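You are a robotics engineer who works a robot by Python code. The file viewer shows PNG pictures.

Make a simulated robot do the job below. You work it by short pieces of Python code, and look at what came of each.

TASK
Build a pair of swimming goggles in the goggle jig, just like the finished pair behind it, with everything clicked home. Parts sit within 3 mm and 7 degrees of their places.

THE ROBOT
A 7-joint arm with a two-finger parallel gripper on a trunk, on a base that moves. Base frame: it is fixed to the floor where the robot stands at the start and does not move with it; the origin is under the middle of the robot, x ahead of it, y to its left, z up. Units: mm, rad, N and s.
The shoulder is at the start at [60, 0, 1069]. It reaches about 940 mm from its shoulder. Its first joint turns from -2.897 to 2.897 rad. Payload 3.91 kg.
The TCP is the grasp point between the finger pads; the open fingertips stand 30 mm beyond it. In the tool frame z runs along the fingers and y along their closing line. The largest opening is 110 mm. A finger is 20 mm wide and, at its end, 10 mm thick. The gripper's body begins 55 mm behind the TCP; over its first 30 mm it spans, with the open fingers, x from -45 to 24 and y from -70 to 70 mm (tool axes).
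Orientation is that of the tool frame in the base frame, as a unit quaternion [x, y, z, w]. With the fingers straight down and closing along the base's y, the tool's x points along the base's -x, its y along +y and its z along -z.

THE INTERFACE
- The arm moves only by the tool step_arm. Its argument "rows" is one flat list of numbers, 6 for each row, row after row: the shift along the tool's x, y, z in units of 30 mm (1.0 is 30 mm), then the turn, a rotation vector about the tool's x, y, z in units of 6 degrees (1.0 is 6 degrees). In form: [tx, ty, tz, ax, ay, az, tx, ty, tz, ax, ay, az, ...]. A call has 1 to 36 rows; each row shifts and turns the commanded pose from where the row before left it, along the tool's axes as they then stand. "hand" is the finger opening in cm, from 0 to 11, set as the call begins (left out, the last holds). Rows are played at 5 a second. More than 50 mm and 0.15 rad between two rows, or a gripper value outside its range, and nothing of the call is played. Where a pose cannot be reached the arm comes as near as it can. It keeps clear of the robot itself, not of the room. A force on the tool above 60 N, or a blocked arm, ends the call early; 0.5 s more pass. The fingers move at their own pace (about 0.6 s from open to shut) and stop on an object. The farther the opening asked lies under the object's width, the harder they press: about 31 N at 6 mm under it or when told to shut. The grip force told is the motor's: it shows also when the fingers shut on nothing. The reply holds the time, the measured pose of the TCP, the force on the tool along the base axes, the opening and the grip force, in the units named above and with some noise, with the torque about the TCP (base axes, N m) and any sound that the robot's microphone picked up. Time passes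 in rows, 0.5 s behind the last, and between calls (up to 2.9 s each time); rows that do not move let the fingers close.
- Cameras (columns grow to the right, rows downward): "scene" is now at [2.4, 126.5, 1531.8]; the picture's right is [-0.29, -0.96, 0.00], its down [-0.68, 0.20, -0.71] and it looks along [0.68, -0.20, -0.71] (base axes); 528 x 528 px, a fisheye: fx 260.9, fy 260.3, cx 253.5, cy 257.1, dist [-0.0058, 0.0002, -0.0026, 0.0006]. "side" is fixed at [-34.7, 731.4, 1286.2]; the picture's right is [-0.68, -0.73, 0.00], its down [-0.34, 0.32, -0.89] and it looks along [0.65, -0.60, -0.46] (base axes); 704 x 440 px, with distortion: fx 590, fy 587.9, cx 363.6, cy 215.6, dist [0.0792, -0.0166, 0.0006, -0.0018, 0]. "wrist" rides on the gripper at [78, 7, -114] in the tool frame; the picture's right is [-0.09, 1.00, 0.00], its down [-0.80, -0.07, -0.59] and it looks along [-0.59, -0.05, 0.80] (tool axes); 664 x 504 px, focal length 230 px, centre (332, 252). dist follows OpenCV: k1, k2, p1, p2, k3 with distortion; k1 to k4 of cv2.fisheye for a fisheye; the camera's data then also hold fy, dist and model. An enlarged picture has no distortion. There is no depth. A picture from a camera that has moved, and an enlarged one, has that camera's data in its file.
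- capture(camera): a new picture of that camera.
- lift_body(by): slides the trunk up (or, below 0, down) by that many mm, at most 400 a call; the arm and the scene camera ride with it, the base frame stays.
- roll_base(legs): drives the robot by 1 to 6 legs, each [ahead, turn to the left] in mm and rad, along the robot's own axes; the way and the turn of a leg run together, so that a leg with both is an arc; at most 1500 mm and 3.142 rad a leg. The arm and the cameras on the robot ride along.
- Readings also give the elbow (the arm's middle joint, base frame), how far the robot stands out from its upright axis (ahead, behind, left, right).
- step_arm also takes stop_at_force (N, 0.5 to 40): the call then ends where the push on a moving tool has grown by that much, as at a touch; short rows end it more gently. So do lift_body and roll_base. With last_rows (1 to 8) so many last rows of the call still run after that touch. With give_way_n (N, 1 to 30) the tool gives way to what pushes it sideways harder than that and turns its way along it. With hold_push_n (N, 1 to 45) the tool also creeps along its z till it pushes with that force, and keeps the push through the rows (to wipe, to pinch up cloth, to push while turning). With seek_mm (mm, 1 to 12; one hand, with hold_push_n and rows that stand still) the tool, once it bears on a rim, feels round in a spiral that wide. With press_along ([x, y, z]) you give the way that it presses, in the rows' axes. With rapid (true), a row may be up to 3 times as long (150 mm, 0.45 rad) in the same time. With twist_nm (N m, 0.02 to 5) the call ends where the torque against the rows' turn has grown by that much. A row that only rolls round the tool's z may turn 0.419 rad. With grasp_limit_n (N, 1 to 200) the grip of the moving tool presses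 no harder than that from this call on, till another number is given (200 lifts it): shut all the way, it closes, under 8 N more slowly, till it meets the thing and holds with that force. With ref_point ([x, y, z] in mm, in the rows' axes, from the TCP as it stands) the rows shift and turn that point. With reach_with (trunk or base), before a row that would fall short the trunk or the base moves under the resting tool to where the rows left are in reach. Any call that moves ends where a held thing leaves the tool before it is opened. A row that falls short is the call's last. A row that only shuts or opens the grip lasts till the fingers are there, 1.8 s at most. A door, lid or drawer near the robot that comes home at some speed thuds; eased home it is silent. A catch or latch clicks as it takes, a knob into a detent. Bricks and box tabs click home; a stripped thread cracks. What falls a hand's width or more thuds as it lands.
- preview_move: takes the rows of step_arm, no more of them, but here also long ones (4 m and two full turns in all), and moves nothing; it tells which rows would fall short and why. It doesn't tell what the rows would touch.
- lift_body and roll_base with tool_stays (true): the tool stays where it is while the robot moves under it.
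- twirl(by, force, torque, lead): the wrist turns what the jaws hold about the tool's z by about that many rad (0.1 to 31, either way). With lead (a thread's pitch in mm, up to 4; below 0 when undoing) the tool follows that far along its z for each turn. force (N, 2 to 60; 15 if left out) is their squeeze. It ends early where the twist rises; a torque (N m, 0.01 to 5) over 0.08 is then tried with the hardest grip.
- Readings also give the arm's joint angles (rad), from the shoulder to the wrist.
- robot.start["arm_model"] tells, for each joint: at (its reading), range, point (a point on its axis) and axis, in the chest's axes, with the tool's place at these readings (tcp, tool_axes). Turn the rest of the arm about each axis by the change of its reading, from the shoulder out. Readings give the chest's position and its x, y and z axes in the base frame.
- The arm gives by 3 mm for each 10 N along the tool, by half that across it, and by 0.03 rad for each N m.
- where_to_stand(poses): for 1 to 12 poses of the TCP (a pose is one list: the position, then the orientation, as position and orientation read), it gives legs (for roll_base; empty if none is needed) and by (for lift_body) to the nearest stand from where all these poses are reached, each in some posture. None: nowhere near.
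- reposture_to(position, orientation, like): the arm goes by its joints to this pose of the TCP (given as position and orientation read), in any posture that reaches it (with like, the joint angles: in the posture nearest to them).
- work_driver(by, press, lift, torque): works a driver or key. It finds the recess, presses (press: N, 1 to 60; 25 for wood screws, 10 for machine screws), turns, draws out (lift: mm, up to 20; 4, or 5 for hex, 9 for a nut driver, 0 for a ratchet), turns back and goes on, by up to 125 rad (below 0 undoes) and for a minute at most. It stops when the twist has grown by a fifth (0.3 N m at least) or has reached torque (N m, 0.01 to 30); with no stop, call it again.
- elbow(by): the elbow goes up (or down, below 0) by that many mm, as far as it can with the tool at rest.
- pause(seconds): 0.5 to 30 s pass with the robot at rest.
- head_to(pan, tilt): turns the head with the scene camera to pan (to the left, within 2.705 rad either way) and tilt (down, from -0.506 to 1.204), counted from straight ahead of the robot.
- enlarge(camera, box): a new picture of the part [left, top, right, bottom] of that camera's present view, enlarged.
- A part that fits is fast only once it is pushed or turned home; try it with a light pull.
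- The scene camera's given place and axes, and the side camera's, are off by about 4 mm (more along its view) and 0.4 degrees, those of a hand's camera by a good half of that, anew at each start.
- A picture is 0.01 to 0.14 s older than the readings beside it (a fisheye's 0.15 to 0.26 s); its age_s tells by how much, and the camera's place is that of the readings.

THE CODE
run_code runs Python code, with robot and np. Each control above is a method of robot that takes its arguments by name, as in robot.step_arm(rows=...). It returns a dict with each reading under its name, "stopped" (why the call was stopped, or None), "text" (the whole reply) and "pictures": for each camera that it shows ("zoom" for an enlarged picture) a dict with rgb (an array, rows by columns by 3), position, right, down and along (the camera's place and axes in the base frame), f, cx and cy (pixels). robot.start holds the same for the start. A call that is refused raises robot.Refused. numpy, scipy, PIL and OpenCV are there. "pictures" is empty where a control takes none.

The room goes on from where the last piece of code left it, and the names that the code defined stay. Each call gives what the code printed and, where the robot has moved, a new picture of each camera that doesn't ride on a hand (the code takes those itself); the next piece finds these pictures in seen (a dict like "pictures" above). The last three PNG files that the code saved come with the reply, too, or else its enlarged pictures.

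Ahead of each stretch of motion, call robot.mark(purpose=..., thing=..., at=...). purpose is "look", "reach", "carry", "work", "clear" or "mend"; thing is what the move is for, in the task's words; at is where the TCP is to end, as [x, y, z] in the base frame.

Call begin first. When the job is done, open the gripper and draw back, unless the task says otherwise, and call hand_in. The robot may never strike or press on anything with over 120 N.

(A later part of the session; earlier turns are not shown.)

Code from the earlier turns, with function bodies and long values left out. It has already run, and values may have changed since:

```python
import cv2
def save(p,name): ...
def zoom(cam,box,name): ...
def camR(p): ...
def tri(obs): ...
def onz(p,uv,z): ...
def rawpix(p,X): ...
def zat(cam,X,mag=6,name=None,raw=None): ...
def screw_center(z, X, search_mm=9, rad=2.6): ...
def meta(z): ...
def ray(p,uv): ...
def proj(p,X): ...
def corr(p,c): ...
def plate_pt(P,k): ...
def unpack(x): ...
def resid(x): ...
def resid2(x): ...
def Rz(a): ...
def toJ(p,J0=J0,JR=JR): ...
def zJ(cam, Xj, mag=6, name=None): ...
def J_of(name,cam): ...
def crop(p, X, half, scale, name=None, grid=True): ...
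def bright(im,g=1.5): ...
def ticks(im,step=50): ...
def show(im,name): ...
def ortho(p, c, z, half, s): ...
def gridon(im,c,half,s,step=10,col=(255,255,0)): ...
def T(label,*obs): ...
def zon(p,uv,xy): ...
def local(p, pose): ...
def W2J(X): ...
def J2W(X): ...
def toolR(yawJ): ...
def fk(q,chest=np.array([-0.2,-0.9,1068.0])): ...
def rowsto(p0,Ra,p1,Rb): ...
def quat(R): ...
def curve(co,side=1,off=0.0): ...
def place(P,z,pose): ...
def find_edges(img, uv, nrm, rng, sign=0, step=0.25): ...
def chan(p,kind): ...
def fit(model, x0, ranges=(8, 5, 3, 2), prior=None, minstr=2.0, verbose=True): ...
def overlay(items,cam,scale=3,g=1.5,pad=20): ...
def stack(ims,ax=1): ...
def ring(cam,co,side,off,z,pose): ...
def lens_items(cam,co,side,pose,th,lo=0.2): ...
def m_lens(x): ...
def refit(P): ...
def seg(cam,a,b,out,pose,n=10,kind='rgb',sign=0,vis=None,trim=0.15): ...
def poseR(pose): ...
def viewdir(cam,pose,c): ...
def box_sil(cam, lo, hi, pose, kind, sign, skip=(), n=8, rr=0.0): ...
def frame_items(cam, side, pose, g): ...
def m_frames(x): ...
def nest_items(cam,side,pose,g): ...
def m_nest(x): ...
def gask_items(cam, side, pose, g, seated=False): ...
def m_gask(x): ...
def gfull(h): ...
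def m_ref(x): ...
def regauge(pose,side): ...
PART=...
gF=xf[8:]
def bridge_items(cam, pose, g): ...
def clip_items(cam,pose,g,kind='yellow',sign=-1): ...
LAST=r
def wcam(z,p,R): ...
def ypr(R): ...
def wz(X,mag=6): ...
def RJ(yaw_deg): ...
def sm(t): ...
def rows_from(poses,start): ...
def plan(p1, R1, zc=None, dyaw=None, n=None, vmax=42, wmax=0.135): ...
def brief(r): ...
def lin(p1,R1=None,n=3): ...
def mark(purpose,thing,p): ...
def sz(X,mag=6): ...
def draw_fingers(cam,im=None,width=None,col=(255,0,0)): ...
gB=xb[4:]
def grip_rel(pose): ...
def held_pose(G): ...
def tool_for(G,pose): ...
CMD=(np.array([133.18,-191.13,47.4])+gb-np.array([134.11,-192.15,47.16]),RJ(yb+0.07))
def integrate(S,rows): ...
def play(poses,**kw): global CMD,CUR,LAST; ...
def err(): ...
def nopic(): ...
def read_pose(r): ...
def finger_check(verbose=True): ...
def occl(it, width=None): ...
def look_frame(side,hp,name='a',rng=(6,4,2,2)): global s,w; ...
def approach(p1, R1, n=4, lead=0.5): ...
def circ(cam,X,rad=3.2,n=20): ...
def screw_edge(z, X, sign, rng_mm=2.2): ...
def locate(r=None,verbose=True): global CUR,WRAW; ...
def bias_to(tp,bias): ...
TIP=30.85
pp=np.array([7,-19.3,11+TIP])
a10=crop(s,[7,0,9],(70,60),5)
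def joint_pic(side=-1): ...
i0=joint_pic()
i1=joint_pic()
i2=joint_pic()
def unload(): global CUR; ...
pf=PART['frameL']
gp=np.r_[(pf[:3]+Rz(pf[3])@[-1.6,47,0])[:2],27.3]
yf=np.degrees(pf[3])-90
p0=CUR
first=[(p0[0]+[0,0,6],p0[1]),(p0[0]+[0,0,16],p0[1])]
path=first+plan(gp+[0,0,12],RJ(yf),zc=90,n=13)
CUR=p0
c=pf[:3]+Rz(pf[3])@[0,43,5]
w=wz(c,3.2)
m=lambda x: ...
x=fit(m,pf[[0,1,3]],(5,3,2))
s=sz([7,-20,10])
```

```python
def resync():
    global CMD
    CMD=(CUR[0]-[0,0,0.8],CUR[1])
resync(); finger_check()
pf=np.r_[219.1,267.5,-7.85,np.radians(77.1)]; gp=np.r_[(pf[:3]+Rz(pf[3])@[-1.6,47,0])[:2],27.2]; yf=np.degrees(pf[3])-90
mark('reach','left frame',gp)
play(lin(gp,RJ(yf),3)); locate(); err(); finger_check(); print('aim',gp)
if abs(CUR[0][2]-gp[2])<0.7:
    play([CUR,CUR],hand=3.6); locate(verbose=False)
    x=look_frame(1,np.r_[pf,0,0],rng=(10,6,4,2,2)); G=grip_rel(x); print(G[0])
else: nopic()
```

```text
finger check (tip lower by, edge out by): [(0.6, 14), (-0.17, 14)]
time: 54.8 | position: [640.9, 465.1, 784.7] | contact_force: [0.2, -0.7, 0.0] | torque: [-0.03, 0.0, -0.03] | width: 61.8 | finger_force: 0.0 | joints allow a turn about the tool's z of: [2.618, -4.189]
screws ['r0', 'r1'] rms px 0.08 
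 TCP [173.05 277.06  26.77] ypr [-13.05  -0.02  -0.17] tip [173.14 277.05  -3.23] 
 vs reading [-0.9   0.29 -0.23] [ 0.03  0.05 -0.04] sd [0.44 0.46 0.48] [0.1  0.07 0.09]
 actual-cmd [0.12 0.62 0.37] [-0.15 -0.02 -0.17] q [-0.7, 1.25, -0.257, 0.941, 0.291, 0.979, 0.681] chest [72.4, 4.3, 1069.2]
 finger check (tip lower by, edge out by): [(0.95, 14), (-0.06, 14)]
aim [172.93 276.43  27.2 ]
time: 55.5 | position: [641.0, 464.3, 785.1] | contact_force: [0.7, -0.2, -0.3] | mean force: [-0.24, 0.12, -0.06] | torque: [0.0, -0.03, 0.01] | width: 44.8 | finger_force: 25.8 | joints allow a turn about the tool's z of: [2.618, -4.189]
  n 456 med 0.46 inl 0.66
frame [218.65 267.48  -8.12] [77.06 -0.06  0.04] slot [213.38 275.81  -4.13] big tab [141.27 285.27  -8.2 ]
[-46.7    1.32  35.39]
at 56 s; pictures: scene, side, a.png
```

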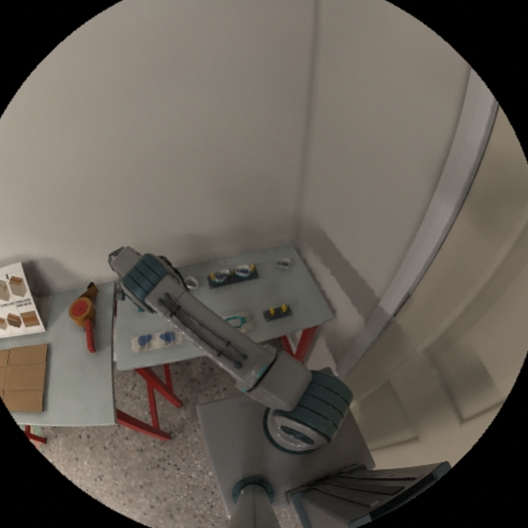

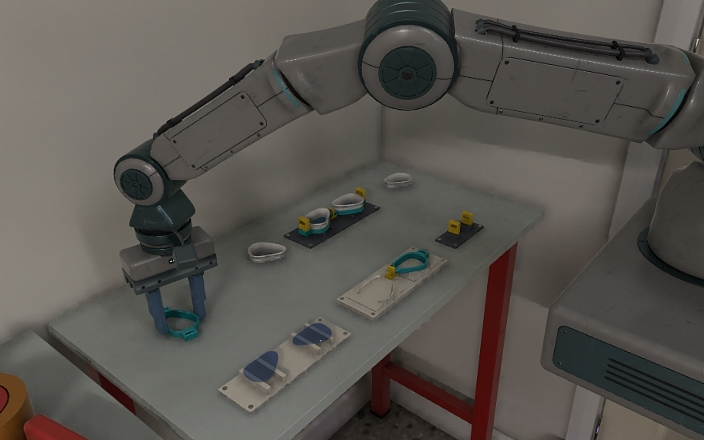

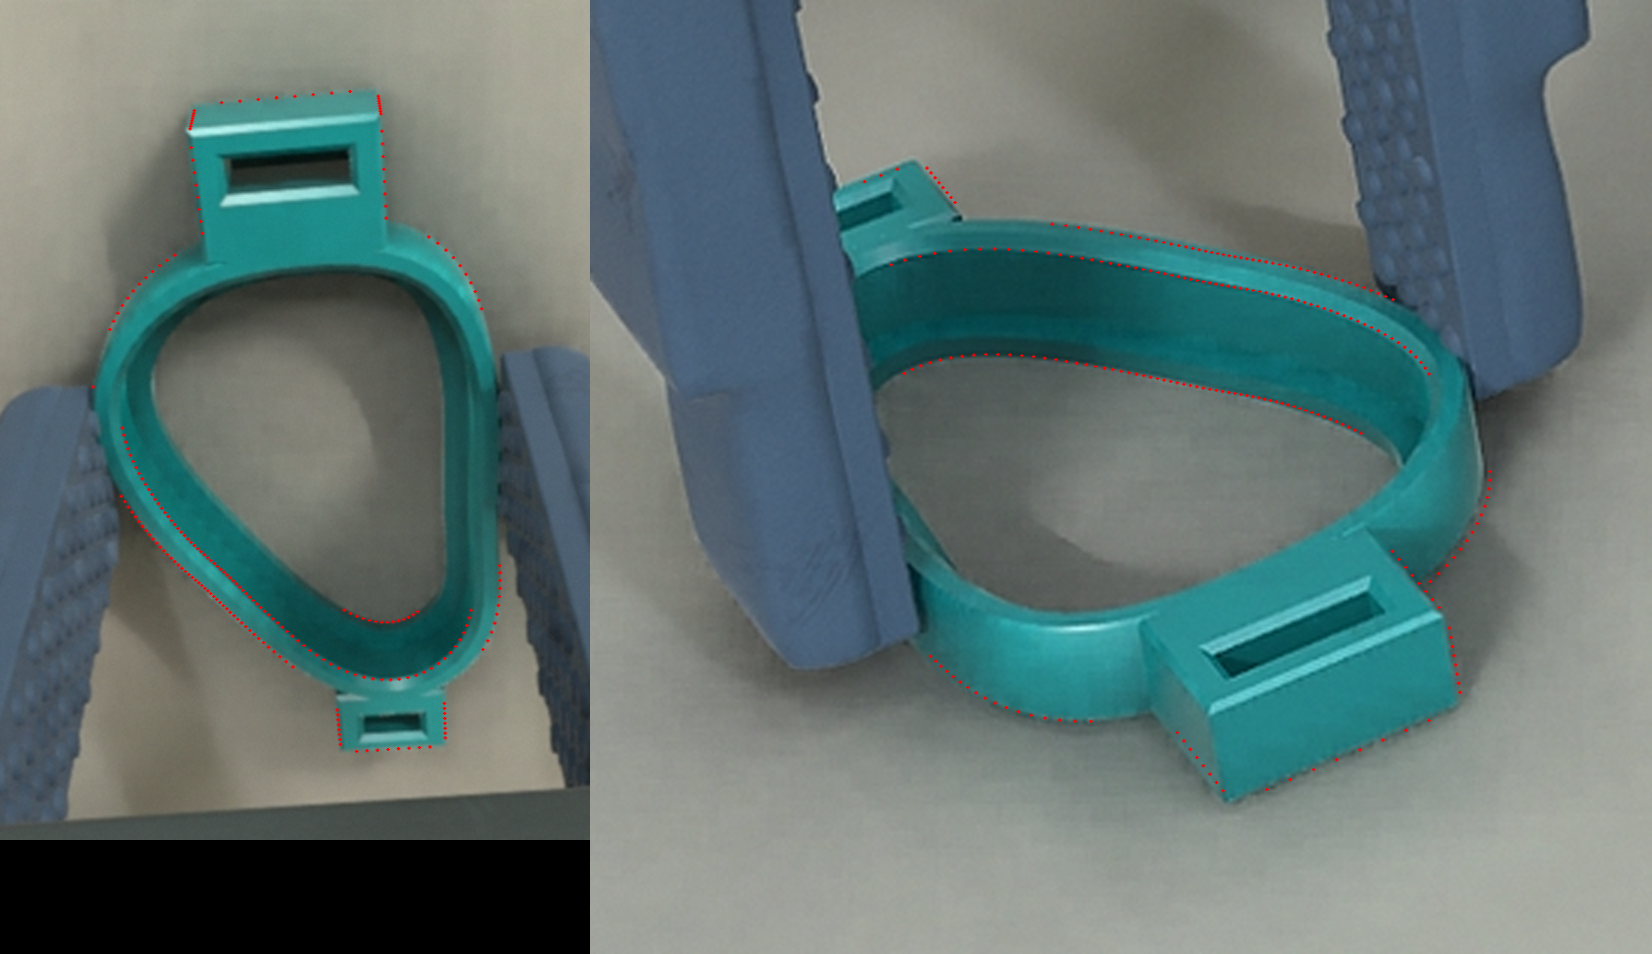

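```python
sb=sz([7,0,10]); m=lambda x:bridge_items(sb,np.r_[x[0],x[1],0.15,x[2]],gB); xb_=fit(m,[7.2,0,0],(5,3,2),minstr=4); print('bridge',xb_,np.degrees(xb_[2]))
sR=sz([0,-43,6]); m=lambda x:frame_items(sR,-1,np.r_[x[0],x[1],2.25,x[2]],gF); xr_=fit(m,[0.2,0,0],(4,3,2)); print('frameR',xr_,np.degrees(xr_[2]))
G=grip_rel(np.r_[x[:4],0,0])
tp,tR=tool_for(G,np.r_[xb_[0]-6.93,xb_[1]+0.3,2.25,0]); print(tp,ypr(tR))
mark('carry','left frame',tp)
play(plan(bias_to(tp+[0,0.3,15.5],[-0.5,0.3,0.8]),tR,zc=90,n=14)); locate(); err(); hp=held_pose(G); print('frame by grip',hp[:3],np.degrees(hp[3:])); x=look_frame(1,hp); print(grip_rel(x)[0])
```

```text
n 64 med 0.37 inl 0.73
bridge [ 7.33 -0.09  0.02] 1.113888460104197
  n 331 med 0.19 inl 0.90
frameR [ 0.73 -0.03 -0.  ] -0.06305720019337435
[-0.92 47.03 37.48] [-89.77  -0.2    0.31]
time: 59.9 | position: [499.4, 212.6, 812.8] | contact_force: [-0.3, 0.7, 0.6] | torque: [0.01, -0.02, -0.02] | width: 44.8 | finger_force: 26.3 | joints allow a turn about the tool's z of: [2.094, -5.934]
screws ['j0', 'j1', 'r0', 'r1', 'l2', 'l3'] rms px 0.19 
 TCP [-1.4  48.15 54.49] ypr [-89.85  -0.16   0.55] tip [-1.69 48.07 24.49] 
 vs reading [-0.44  2.   -0.61] [ 0.05 -0.03 -0.22] sd [0.07 0.1  0.15] [0.09 0.05 0.01]
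 actual-cmd [-0.27  0.69  3.31] [ 0.1  -0.3   0.12] q [-0.723, 0.75, -0.431, 2.117, 0.747, 0.438, 1.267] chest [72.3, 4.2, 1069.4]
frame by grip [-0.3   1.36 19.22] [-0.08  0.04  0.25]
  n 416 med 0.29 inl 0.80
frame [-0.28  1.47 19.26] [ 0.01 -0.1   0.28] slot [ 6.67  8.48 23.21] big tab [-0.3  80.87 19.12]
[-46.59   1.34  35.35]
at 60 s; pictures: scene, side, a.png
```

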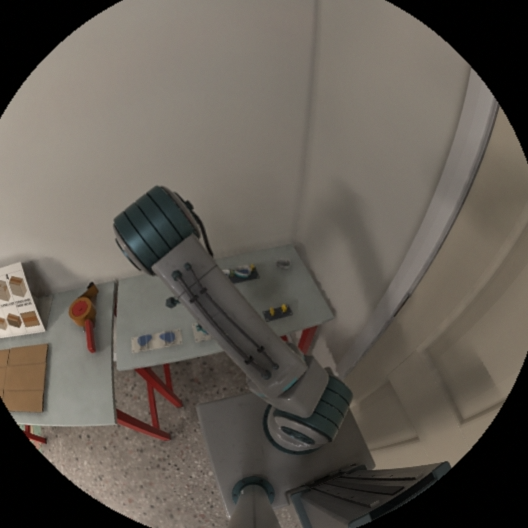

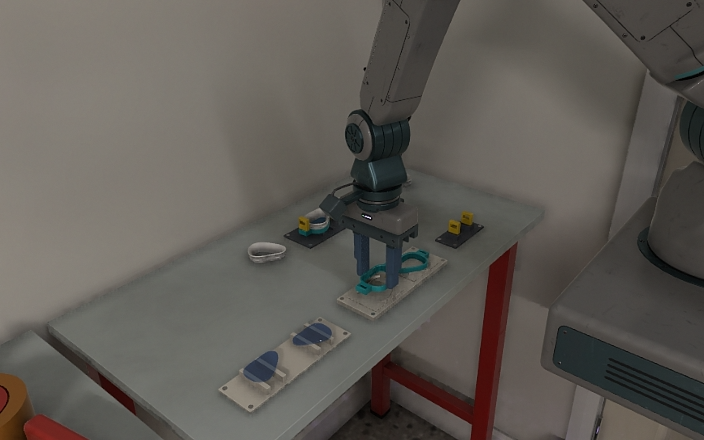

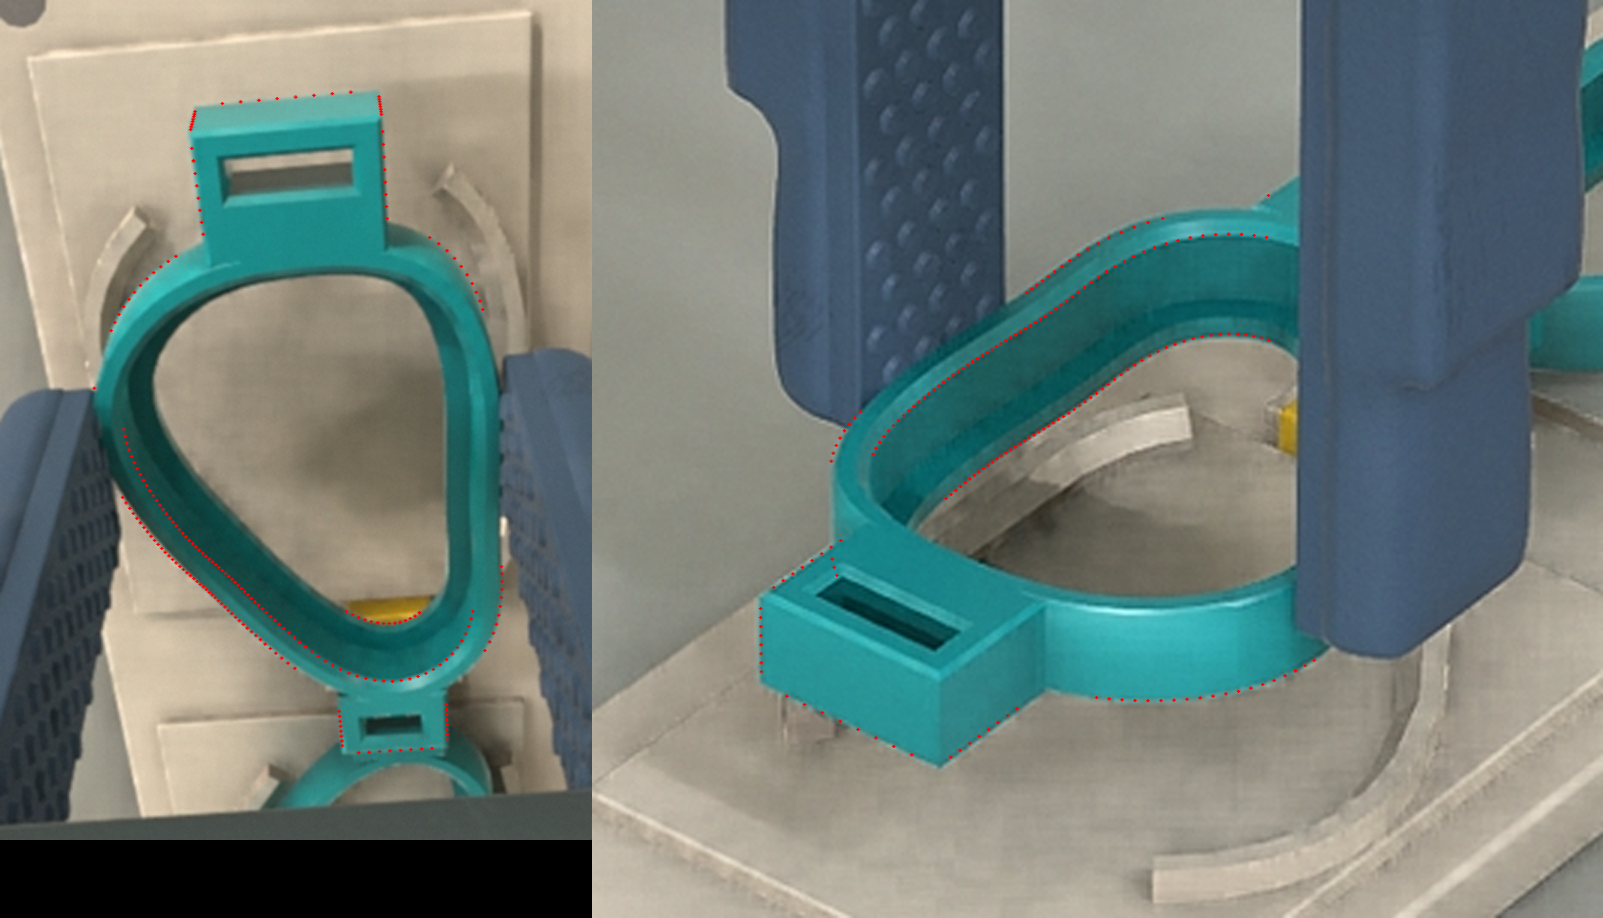

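```python
G=grip_rel(x); resync()
tp,tR=tool_for(G,np.r_[0.3,0.2,7.8,0.002,0,0])
mark('carry','left frame',tp-[0,0,5.5])
play(approach(tp,tR,5,0.4),stop_at_force=4); locate(); err(); hp=held_pose(G); print('frame by grip',hp[:3],np.degrees(hp[3:])); x=look_frame(1,hp)
```

```text
time: 61.2 | position: [501.0, 212.3, 798.6] | contact_force: [-0.6, 0.6, 0.4] | torque: [-0.03, 0.01, -0.04] | width: 44.8 | finger_force: 26.3 | joints allow a turn about the tool's z of: [2.094, -5.934]
screws ['j0', 'j1', 'r0', 'r1', 'l2', 'l3'] rms px 0.19 
 TCP [ 0.44 46.59 41.75] ypr [-89.82  -0.12   0.56] tip [ 0.15 46.52 11.75] 
 vs reading [-0.14  0.96  0.85] [ 0.08 -0.02 -0.19] sd [0.06 0.08 0.14] [0.09 0.05 0.01]
 actual-cmd [ 1.52 -0.23 -0.56] [-0.07 -0.06  0.29] q [-0.695, 0.778, -0.405, 2.108, 0.766, 0.414, 1.244] chest [72.5, 4.1, 1069.4]
frame by grip [ 1.59 -0.07  6.49] [ 0.05 -0.06  0.29]
  n 423 med 0.32 inl 0.79
frame [1.64 0.17 6.75] [ 0.04 -0.08 -0.12] slot [ 8.56  7.18 10.76] big tab [ 1.59 79.57  6.64]
at 61 s; pictures: scene, side, a.png
```

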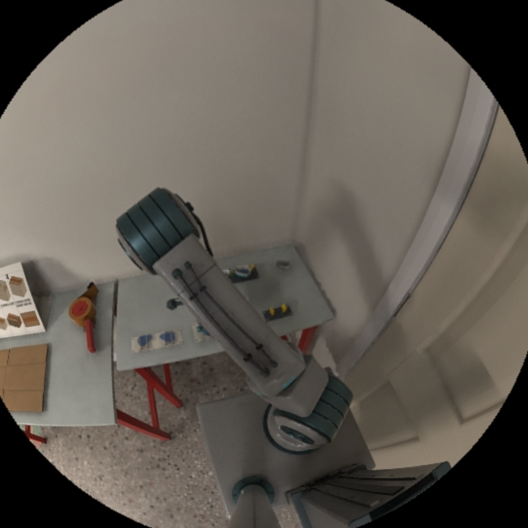

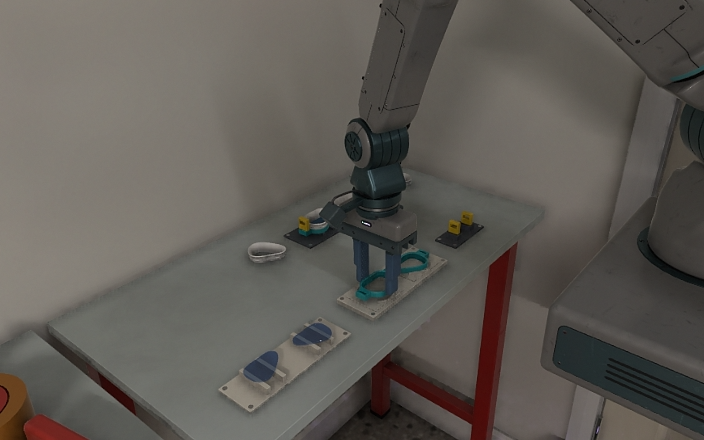

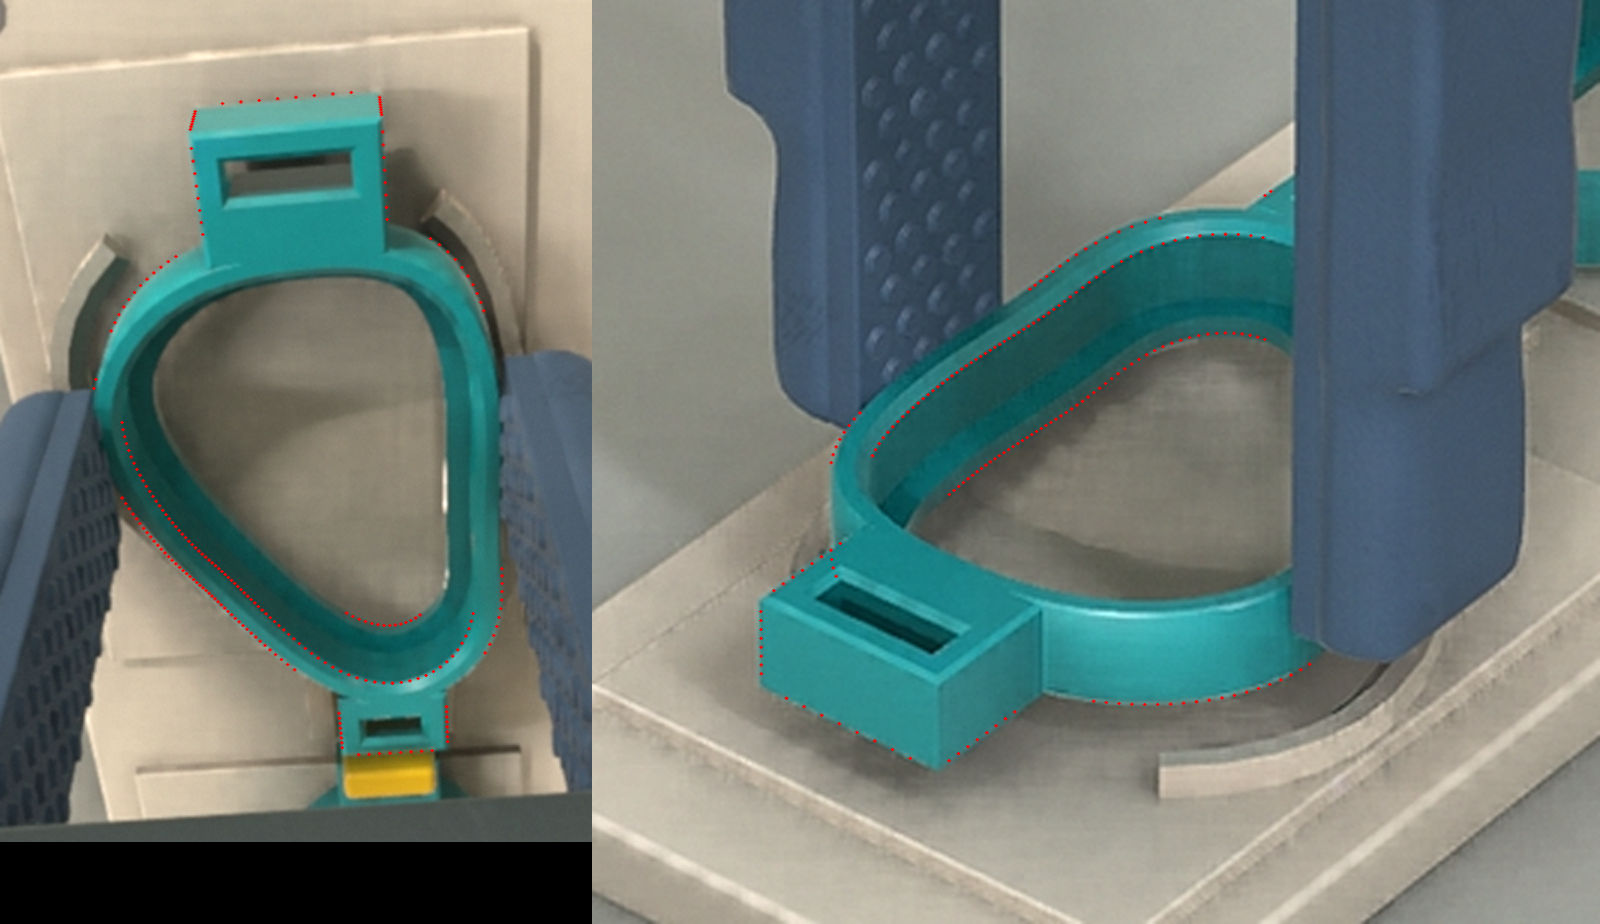

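```python
mark('carry','left frame',CUR[0]+[-1.3,0,-4.4])
p0=CUR[0].copy()
play([(p0+[-1.4,-0.1,0],CUR[1]),(p0+[-1.5,-0.1,-0.8],CUR[1]),(p0+[-1.5,-0.1,-2.5],CUR[1]),(p0+[-1.5,-0.1,-4.2],CUR[1]),(p0+[-1.5,-0.1,-5.0],CUR[1])]); locate(); err(); hp=held_pose(G); print('frame by grip',hp[:3],np.degrees(hp[3:])); x=look_frame(1,hp)
w=wz([7,5,10],6); show(bright(crop(w,[7,5,10],(100,80),4)['rgb']),'b')
```

```text
time: 62.4 | position: [499.9, 210.6, 795.7] | contact_force: [0.3, 0.9, 3.1] | torque: [-0.02, 0.05, 0.01] | width: 44.8 | finger_force: 26.1 | joints allow a turn about the tool's z of: [2.094, -5.934]
screws ['j0', 'j1', 'r0', 'r1', 'l2'] rms px 0.16 
 TCP [-1.53 46.25 38.08] ypr [-89.82  -0.12   0.57] tip [-1.82 46.19  8.09] 
 vs reading [-0.78  2.15  0.08] [ 0.08 -0.01 -0.2 ] sd [0.05 0.08 0.14] [0.1  0.05 0.01]
 actual-cmd [ 1.02 -0.47  0.78] [-0.07 -0.06  0.3 ] q [-0.688, 0.784, -0.393, 2.112, 0.773, 0.401, 1.237] chest [72.2, 4.1, 1069.4]
frame by grip [-0.39 -0.41  2.82] [ 0.04 -0.06  0.3 ]
  n 423 med 0.37 inl 0.76
frame [-0.29 -0.42  2.7 ] [ 0.13 -0.02  0.13] slot [6.64 6.6  6.68] big tab [-0.47 78.98  2.67]
at 62 s; pictures: scene, side, a.png, b.png
```

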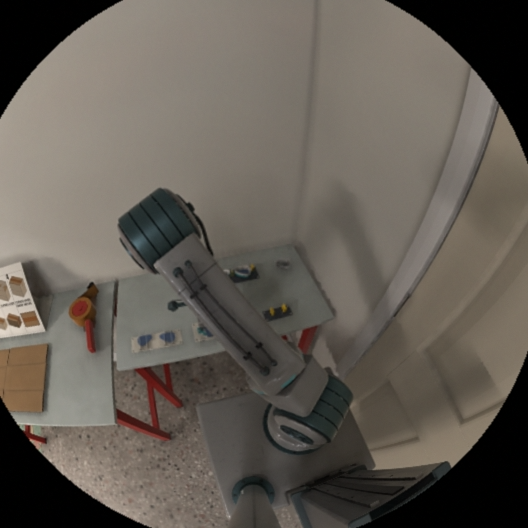

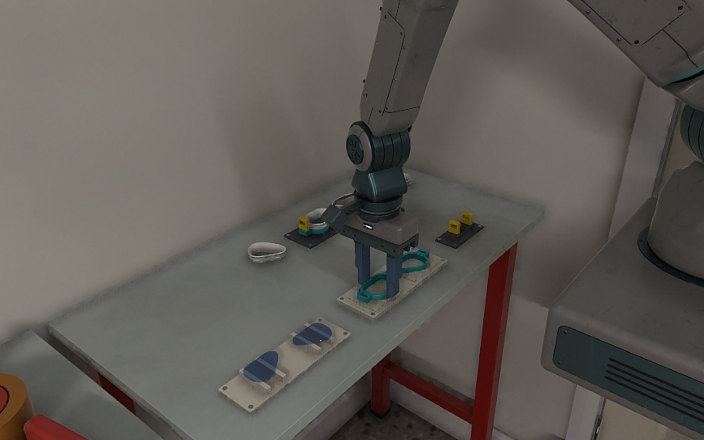

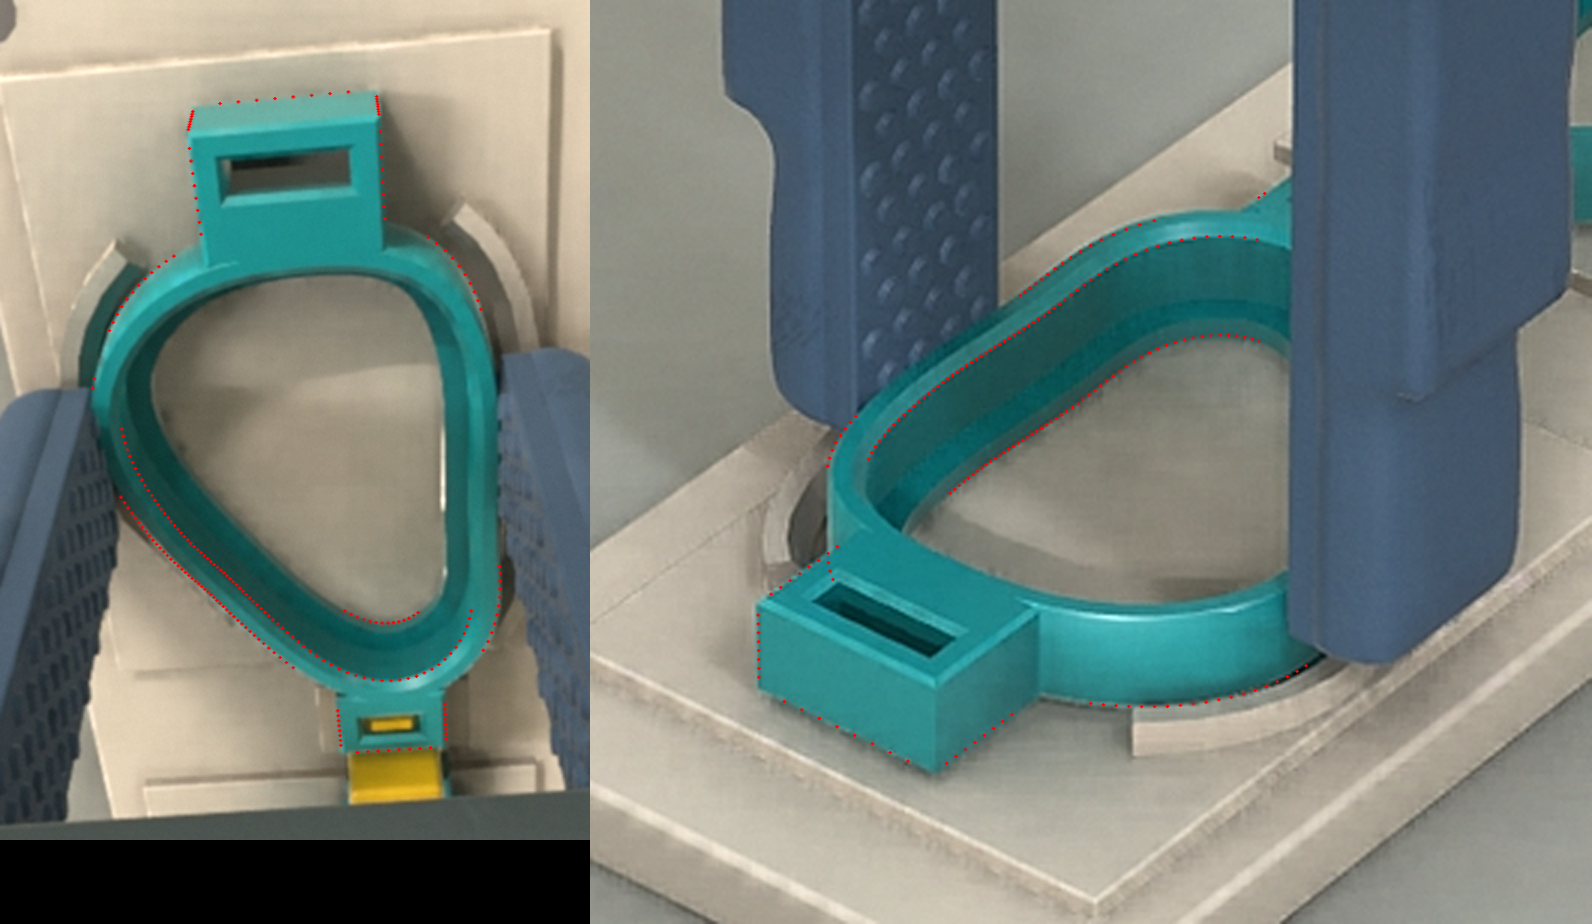

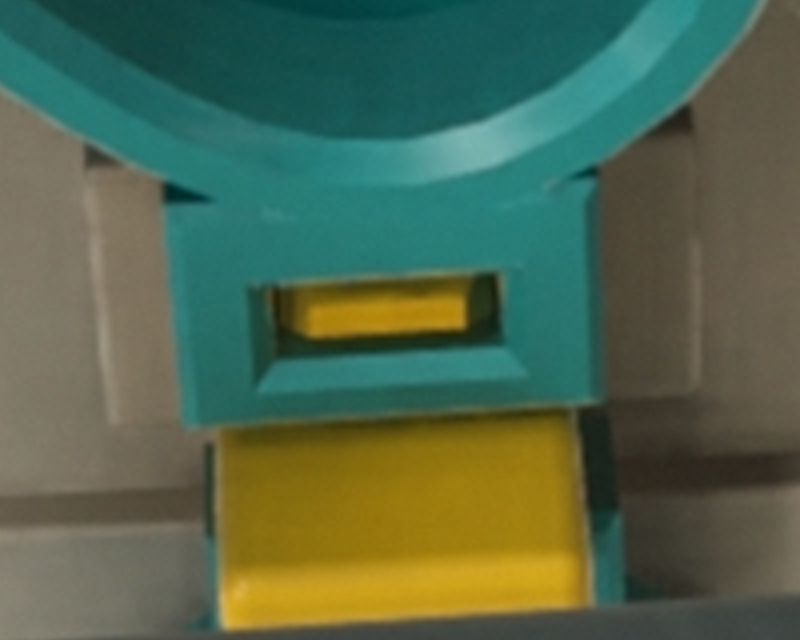

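```python
pp=np.array([7,19.5,11+TIP])
mark('work','left frame',pp)
play([(CUR[0]+[0,0,0.5],CUR[1])],hand=5.4)
play(lin(CUR[0]+[0.5,-1,9],RJ(-90),3)); 
if LAST['stopped']: locate(); resync()
play(lin(pp+[0,0,3.5],RJ(-90),4),hand=0); locate(); err(); resync()
x=look_frame(1,np.r_[0,0,2.3,0,0,0])
```

```text
time: 63.2 | position: [499.5, 211.1, 795.2] | contact_force: [0.6, 0.9, -0.5] | torque: [-0.02, 0.0, -0.02] | width: 54.4 | finger_force: 0.1 | joints allow a turn about the tool's z of: [2.094, -5.934]
time: 64.4 | position: [499.3, 211.5, 803.5] | contact_force: [0.0, 1.7, 0.6] | torque: [-0.01, -0.02, 0.0] | width: 54.4 | finger_force: 0.0 | joints allow a turn about the tool's z of: [2.094, -5.934]
time: 65.5 | position: [510.6, 186.5, 803.9] | contact_force: [1.5, 0.3, 0.0] | torque: [0.01, 0.02, 0.0] | width: 0.0 | finger_force: 24.3 | joints allow a turn about the tool's z of: [2.269, -5.934]
screws ['j0', 'j1', 'r0', 'r1'] rms px 0.10 
 TCP [ 6.54 20.89 44.82] ypr [-89.82   0.19  -0.49] tip [ 6.8  20.99 14.82] 
 vs reading [ 0.    2.13 -1.39] [-0.03 -0.07 -0.11] sd [0.07 0.09 0.18] [0.1  0.05 0.01]
 actual-cmd [0.57 0.91 0.23] [ 0.1   0.13 -0.19] q [-0.623, 0.759, -0.387, 2.128, 0.766, 0.384, 1.176] chest [72.3, 4.1, 1069.4]
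  n 424 med 0.23 inl 0.76
frame [-0.13 -0.29  2.43] [ 0.06 -0.17  0.32] slot [6.82 6.73 6.37] big tab [-0.21 79.11  2.2 ]
at 66 s; pictures: scene, side, a.png
```

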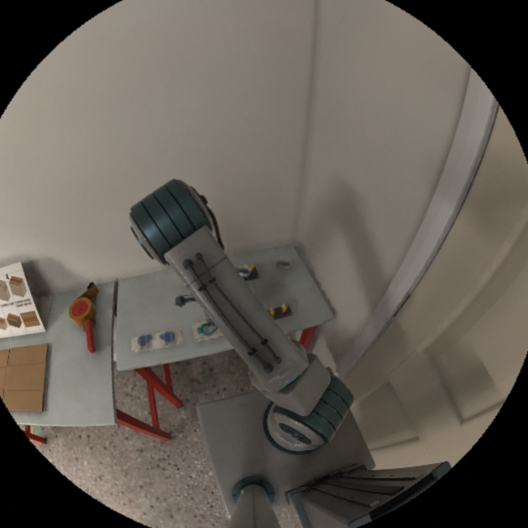

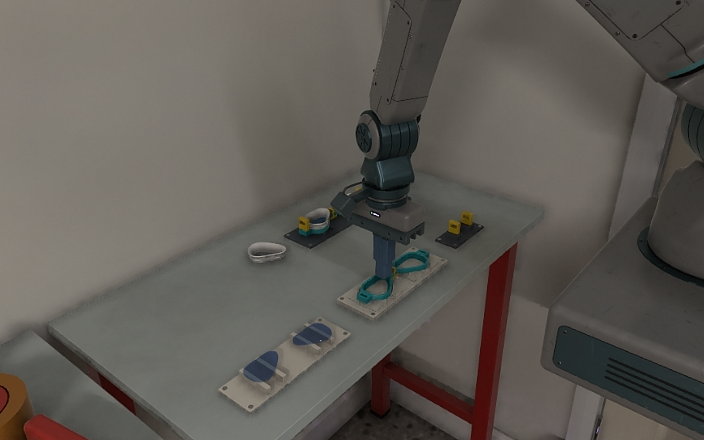

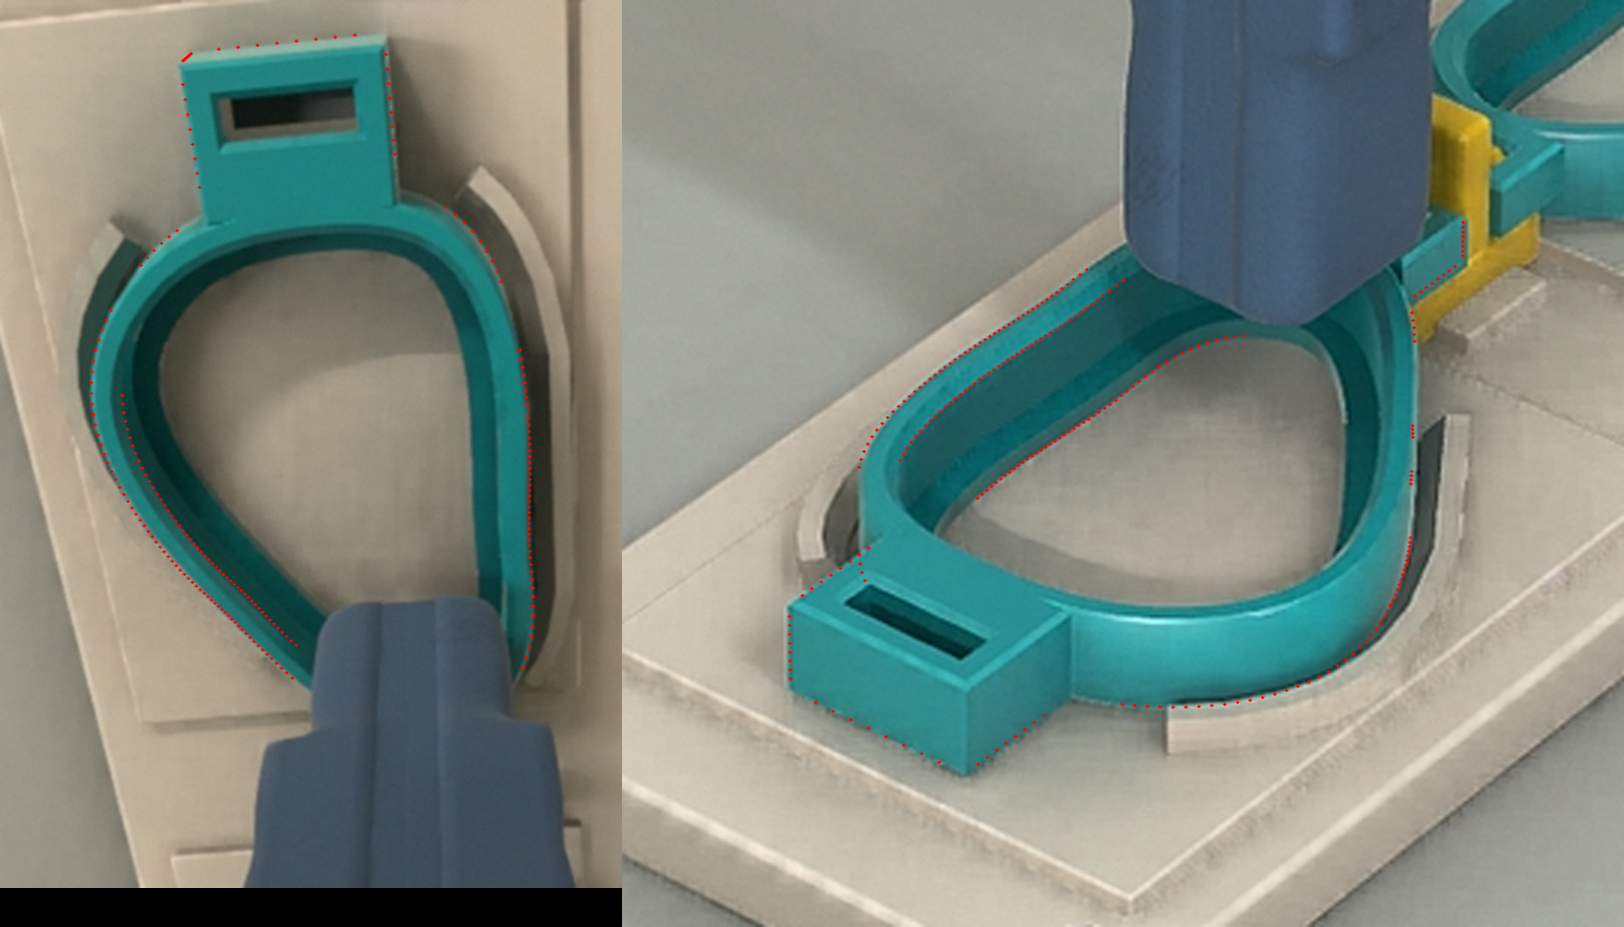

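```python
def mid_pic(): return bright(crop(sz([7,0,10]),[7,0,9],(60,60),4)['rgb'])
i0=mid_pic()
mark('work','left frame',pp)
play(approach(CUR[0]+[0,-1.3,-3.0-14],RJ(-90),7,0.3)); locate(); err(); i1=mid_pic()
gq=np.array([7.1,0,13+TIP]); mark('reach','nose bridge',gq)
unload(); play(lin(np.r_[CUR[0][:2],gq[2]+0.5],RJ(-90),4))
p0=CUR; path=[p0]+lin(gq,RJ(-90),4)
play(path,hand=2.8); locate(); err(); i2=mid_pic()
show(stack([i0,i1,i2]),'b')
```

```text
time: 67.3 | position: [512.3, 185.8, 799.3] | contact_force: [-3.1, 1.1, 39.3] | torque: [-0.19, 0.16, -0.01] | width: 0.0 | finger_force: 24.3 | joints allow a turn about the tool's z of: [2.269, -5.934]
screws ['j0', 'j1', 'r0', 'r1'] rms px 0.06 
 TCP [ 6.74 18.61 41.77] ypr [-89.82  -0.06  -0.06] tip [ 6.77 18.58 11.77] 
 vs reading [-1.39  0.78  0.17] [ 0.02  0.02 -0.11] sd [0.06 0.08 0.17] [0.1  0.05 0.01]
 actual-cmd [ 0.2  -0.98 14.76] [ 0.18 -0.06 -0.06] q [-0.618, 0.777, -0.391, 2.115, 0.764, 0.394, 1.176] chest [69.2, 4.4, 1069.7]
time: 68.4 | position: [510.6, 185.9, 802.5] | contact_force: [0.2, 0.1, 0.2] | torque: [-0.01, 0.01, -0.03] | width: 0.0 | finger_force: 24.6 | joints allow a turn about the tool's z of: [2.269, -5.934]
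time: 69.9 | position: [515.0, 167.1, 799.9] | contact_force: [0.1, -0.7, -0.2] | torque: [-0.02, -0.03, 0.03] | width: 27.8 | finger_force: 0.0 | joints allow a turn about the tool's z of: [2.269, -5.934]
screws ['j0', 'j1', 'r1'] rms px 0.02 
 TCP [ 6.87 -0.21 42.99] ypr [-89.85  -0.12   0.33] tip [ 6.7  -0.28 12.99] 
 vs reading [-1.35  0.85  0.79] [ 0.02 -0.    0.02] sd [0.08 0.09 0.19] [0.11 0.07 0.02]
 actual-cmd [-0.23 -0.21 -0.06] [ 0.15 -0.12  0.33] q [-0.571, 0.761, -0.384, 2.136, 0.757, 0.387, 1.134] chest [70.7, 4.3, 1068.6]
at 70 s; pictures: scene, side, b.png
```

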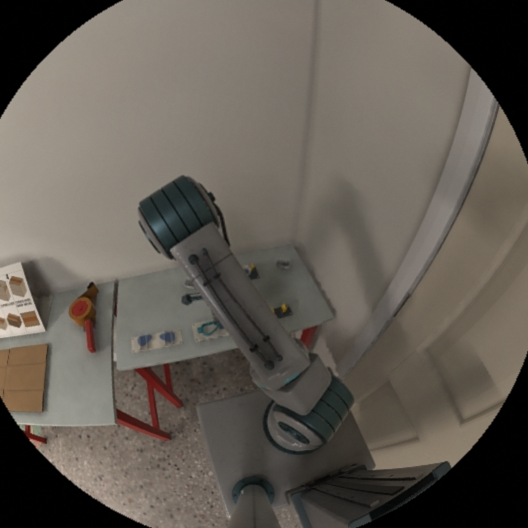

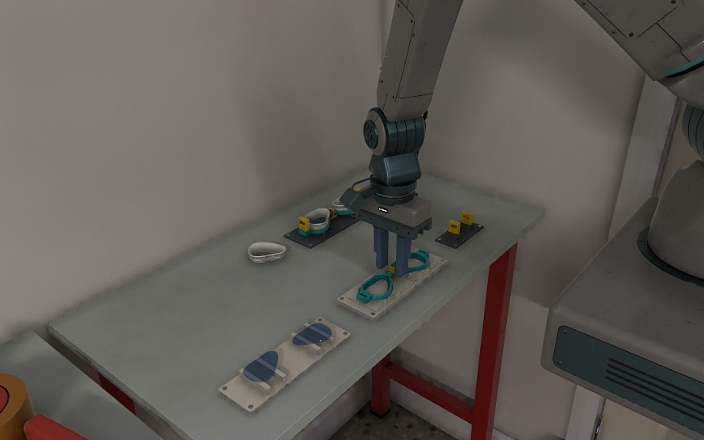

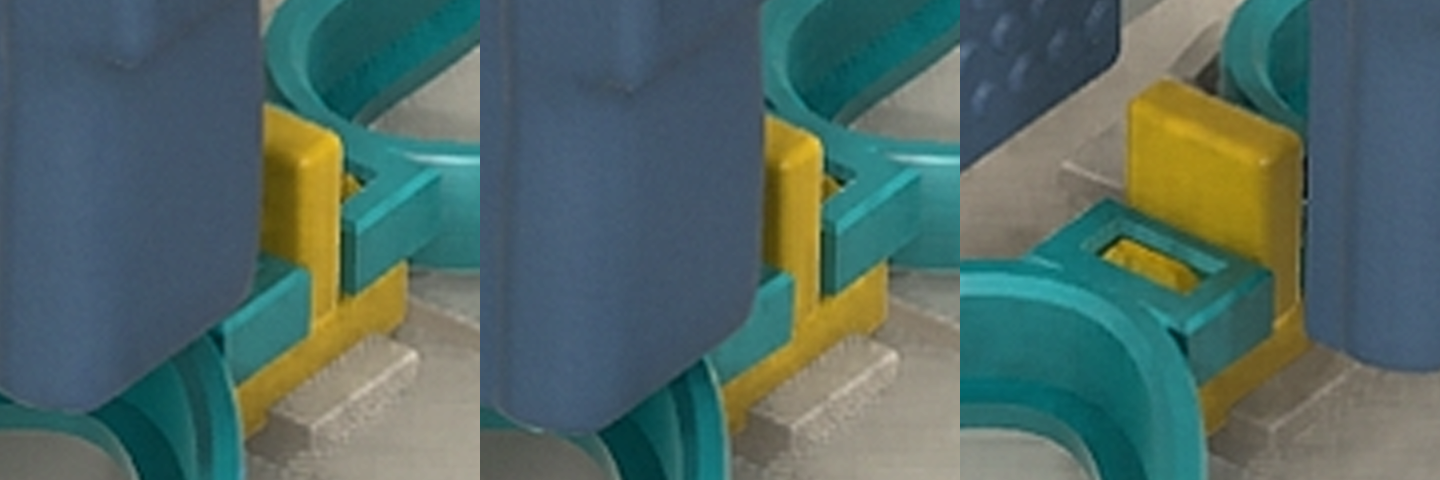

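```python
def ends():
    return [crop(sz(c),c,(50,40),4) for c in ([0,80,7],[7,10,8],[0,-80,7])]
def shift(a,b):
    A=chan(a,'teal').astype(np.float32); B=chan(b,'teal').astype(np.float32); m=40
    r=cv2.matchTemplate(B,A[m:-m,m:-m],cv2.TM_CCOEFF_NORMED); y,x=np.unravel_index(r.argmax(),r.shape); k=a['f']/np.linalg.norm(a['position'])
    return round((x-m)/k,2),round(-(y-m)/k/0.83,2),round(float(r.max()),2)
mark('work','nose bridge',CUR[0]+[0,0,2])
play([(CUR[0]+[0.2,0,0.3],CUR[1])]*2,hand=0.4); locate(); e0=ends()
play(lin(CUR[0]+[0,0,2.0],CUR[1],2)); locate(); err(); e1=ends()
print([shift(a,b) for a,b in zip(e0,e1)])
w=wz([7,8,10],6)
show(stack([stack([bright(e['rgb']) for e in e0]),stack([bright(e['rgb']) for e in e1]),bright(crop(w,[7,6,10],(150,110),2)['rgb'])],0),'b')
```

```text
time: 70.7 | position: [515.0, 166.8, 799.9] | contact_force: [0.0, -0.9, -0.2] | torque: [0.06, -0.01, 0.02] | width: 11.0 | finger_force: 21.8 | joints allow a turn about the tool's z of: [2.269, -5.934]
screws ['j0', 'j1', 'r1'] rms px 0.03 
 TCP [ 6.88 -0.58 42.93] ypr [-89.85  -0.12   0.33] tip [ 6.71 -0.64 12.93] 
 vs reading [-1.3   0.78  0.72] [ 0.02 -0.01  0.02] sd [0.08 0.09 0.19] [0.1  0.07 0.02]
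time: 71.5 | position: [513.3, 165.6, 803.7] | contact_force: [0.3, -0.3, 0.4] | torque: [-0.02, 0.02, 0.02] | width: 11.0 | finger_force: 21.7 | joints allow a turn about the tool's z of: [2.269, -5.934]
screws ['j0', 'j1', 'r1'] rms px 0.03 
 TCP [ 6.75 -1.45 45.32] ypr [-89.85  -0.14   0.34] tip [ 6.57 -1.52 15.32] 
 vs reading [ 0.42  0.87 -0.68] [0.   0.01 0.03] sd [0.09 0.09 0.19] [0.1  0.07 0.02]
 actual-cmd [-0.54 -1.44 -0.03] [ 0.15 -0.14  0.34] q [-0.572, 0.756, -0.389, 2.138, 0.754, 0.391, 1.136] chest [70.7, 4.2, 1068.6]
[(np.float64(0.13), np.float64(0.16), 0.99), (np.float64(0.33), np.float64(2.17), 0.98), (np.float64(0.33), np.float64(0.4), 0.99)]
at 71 s; pictures: scene, side, b.png
```

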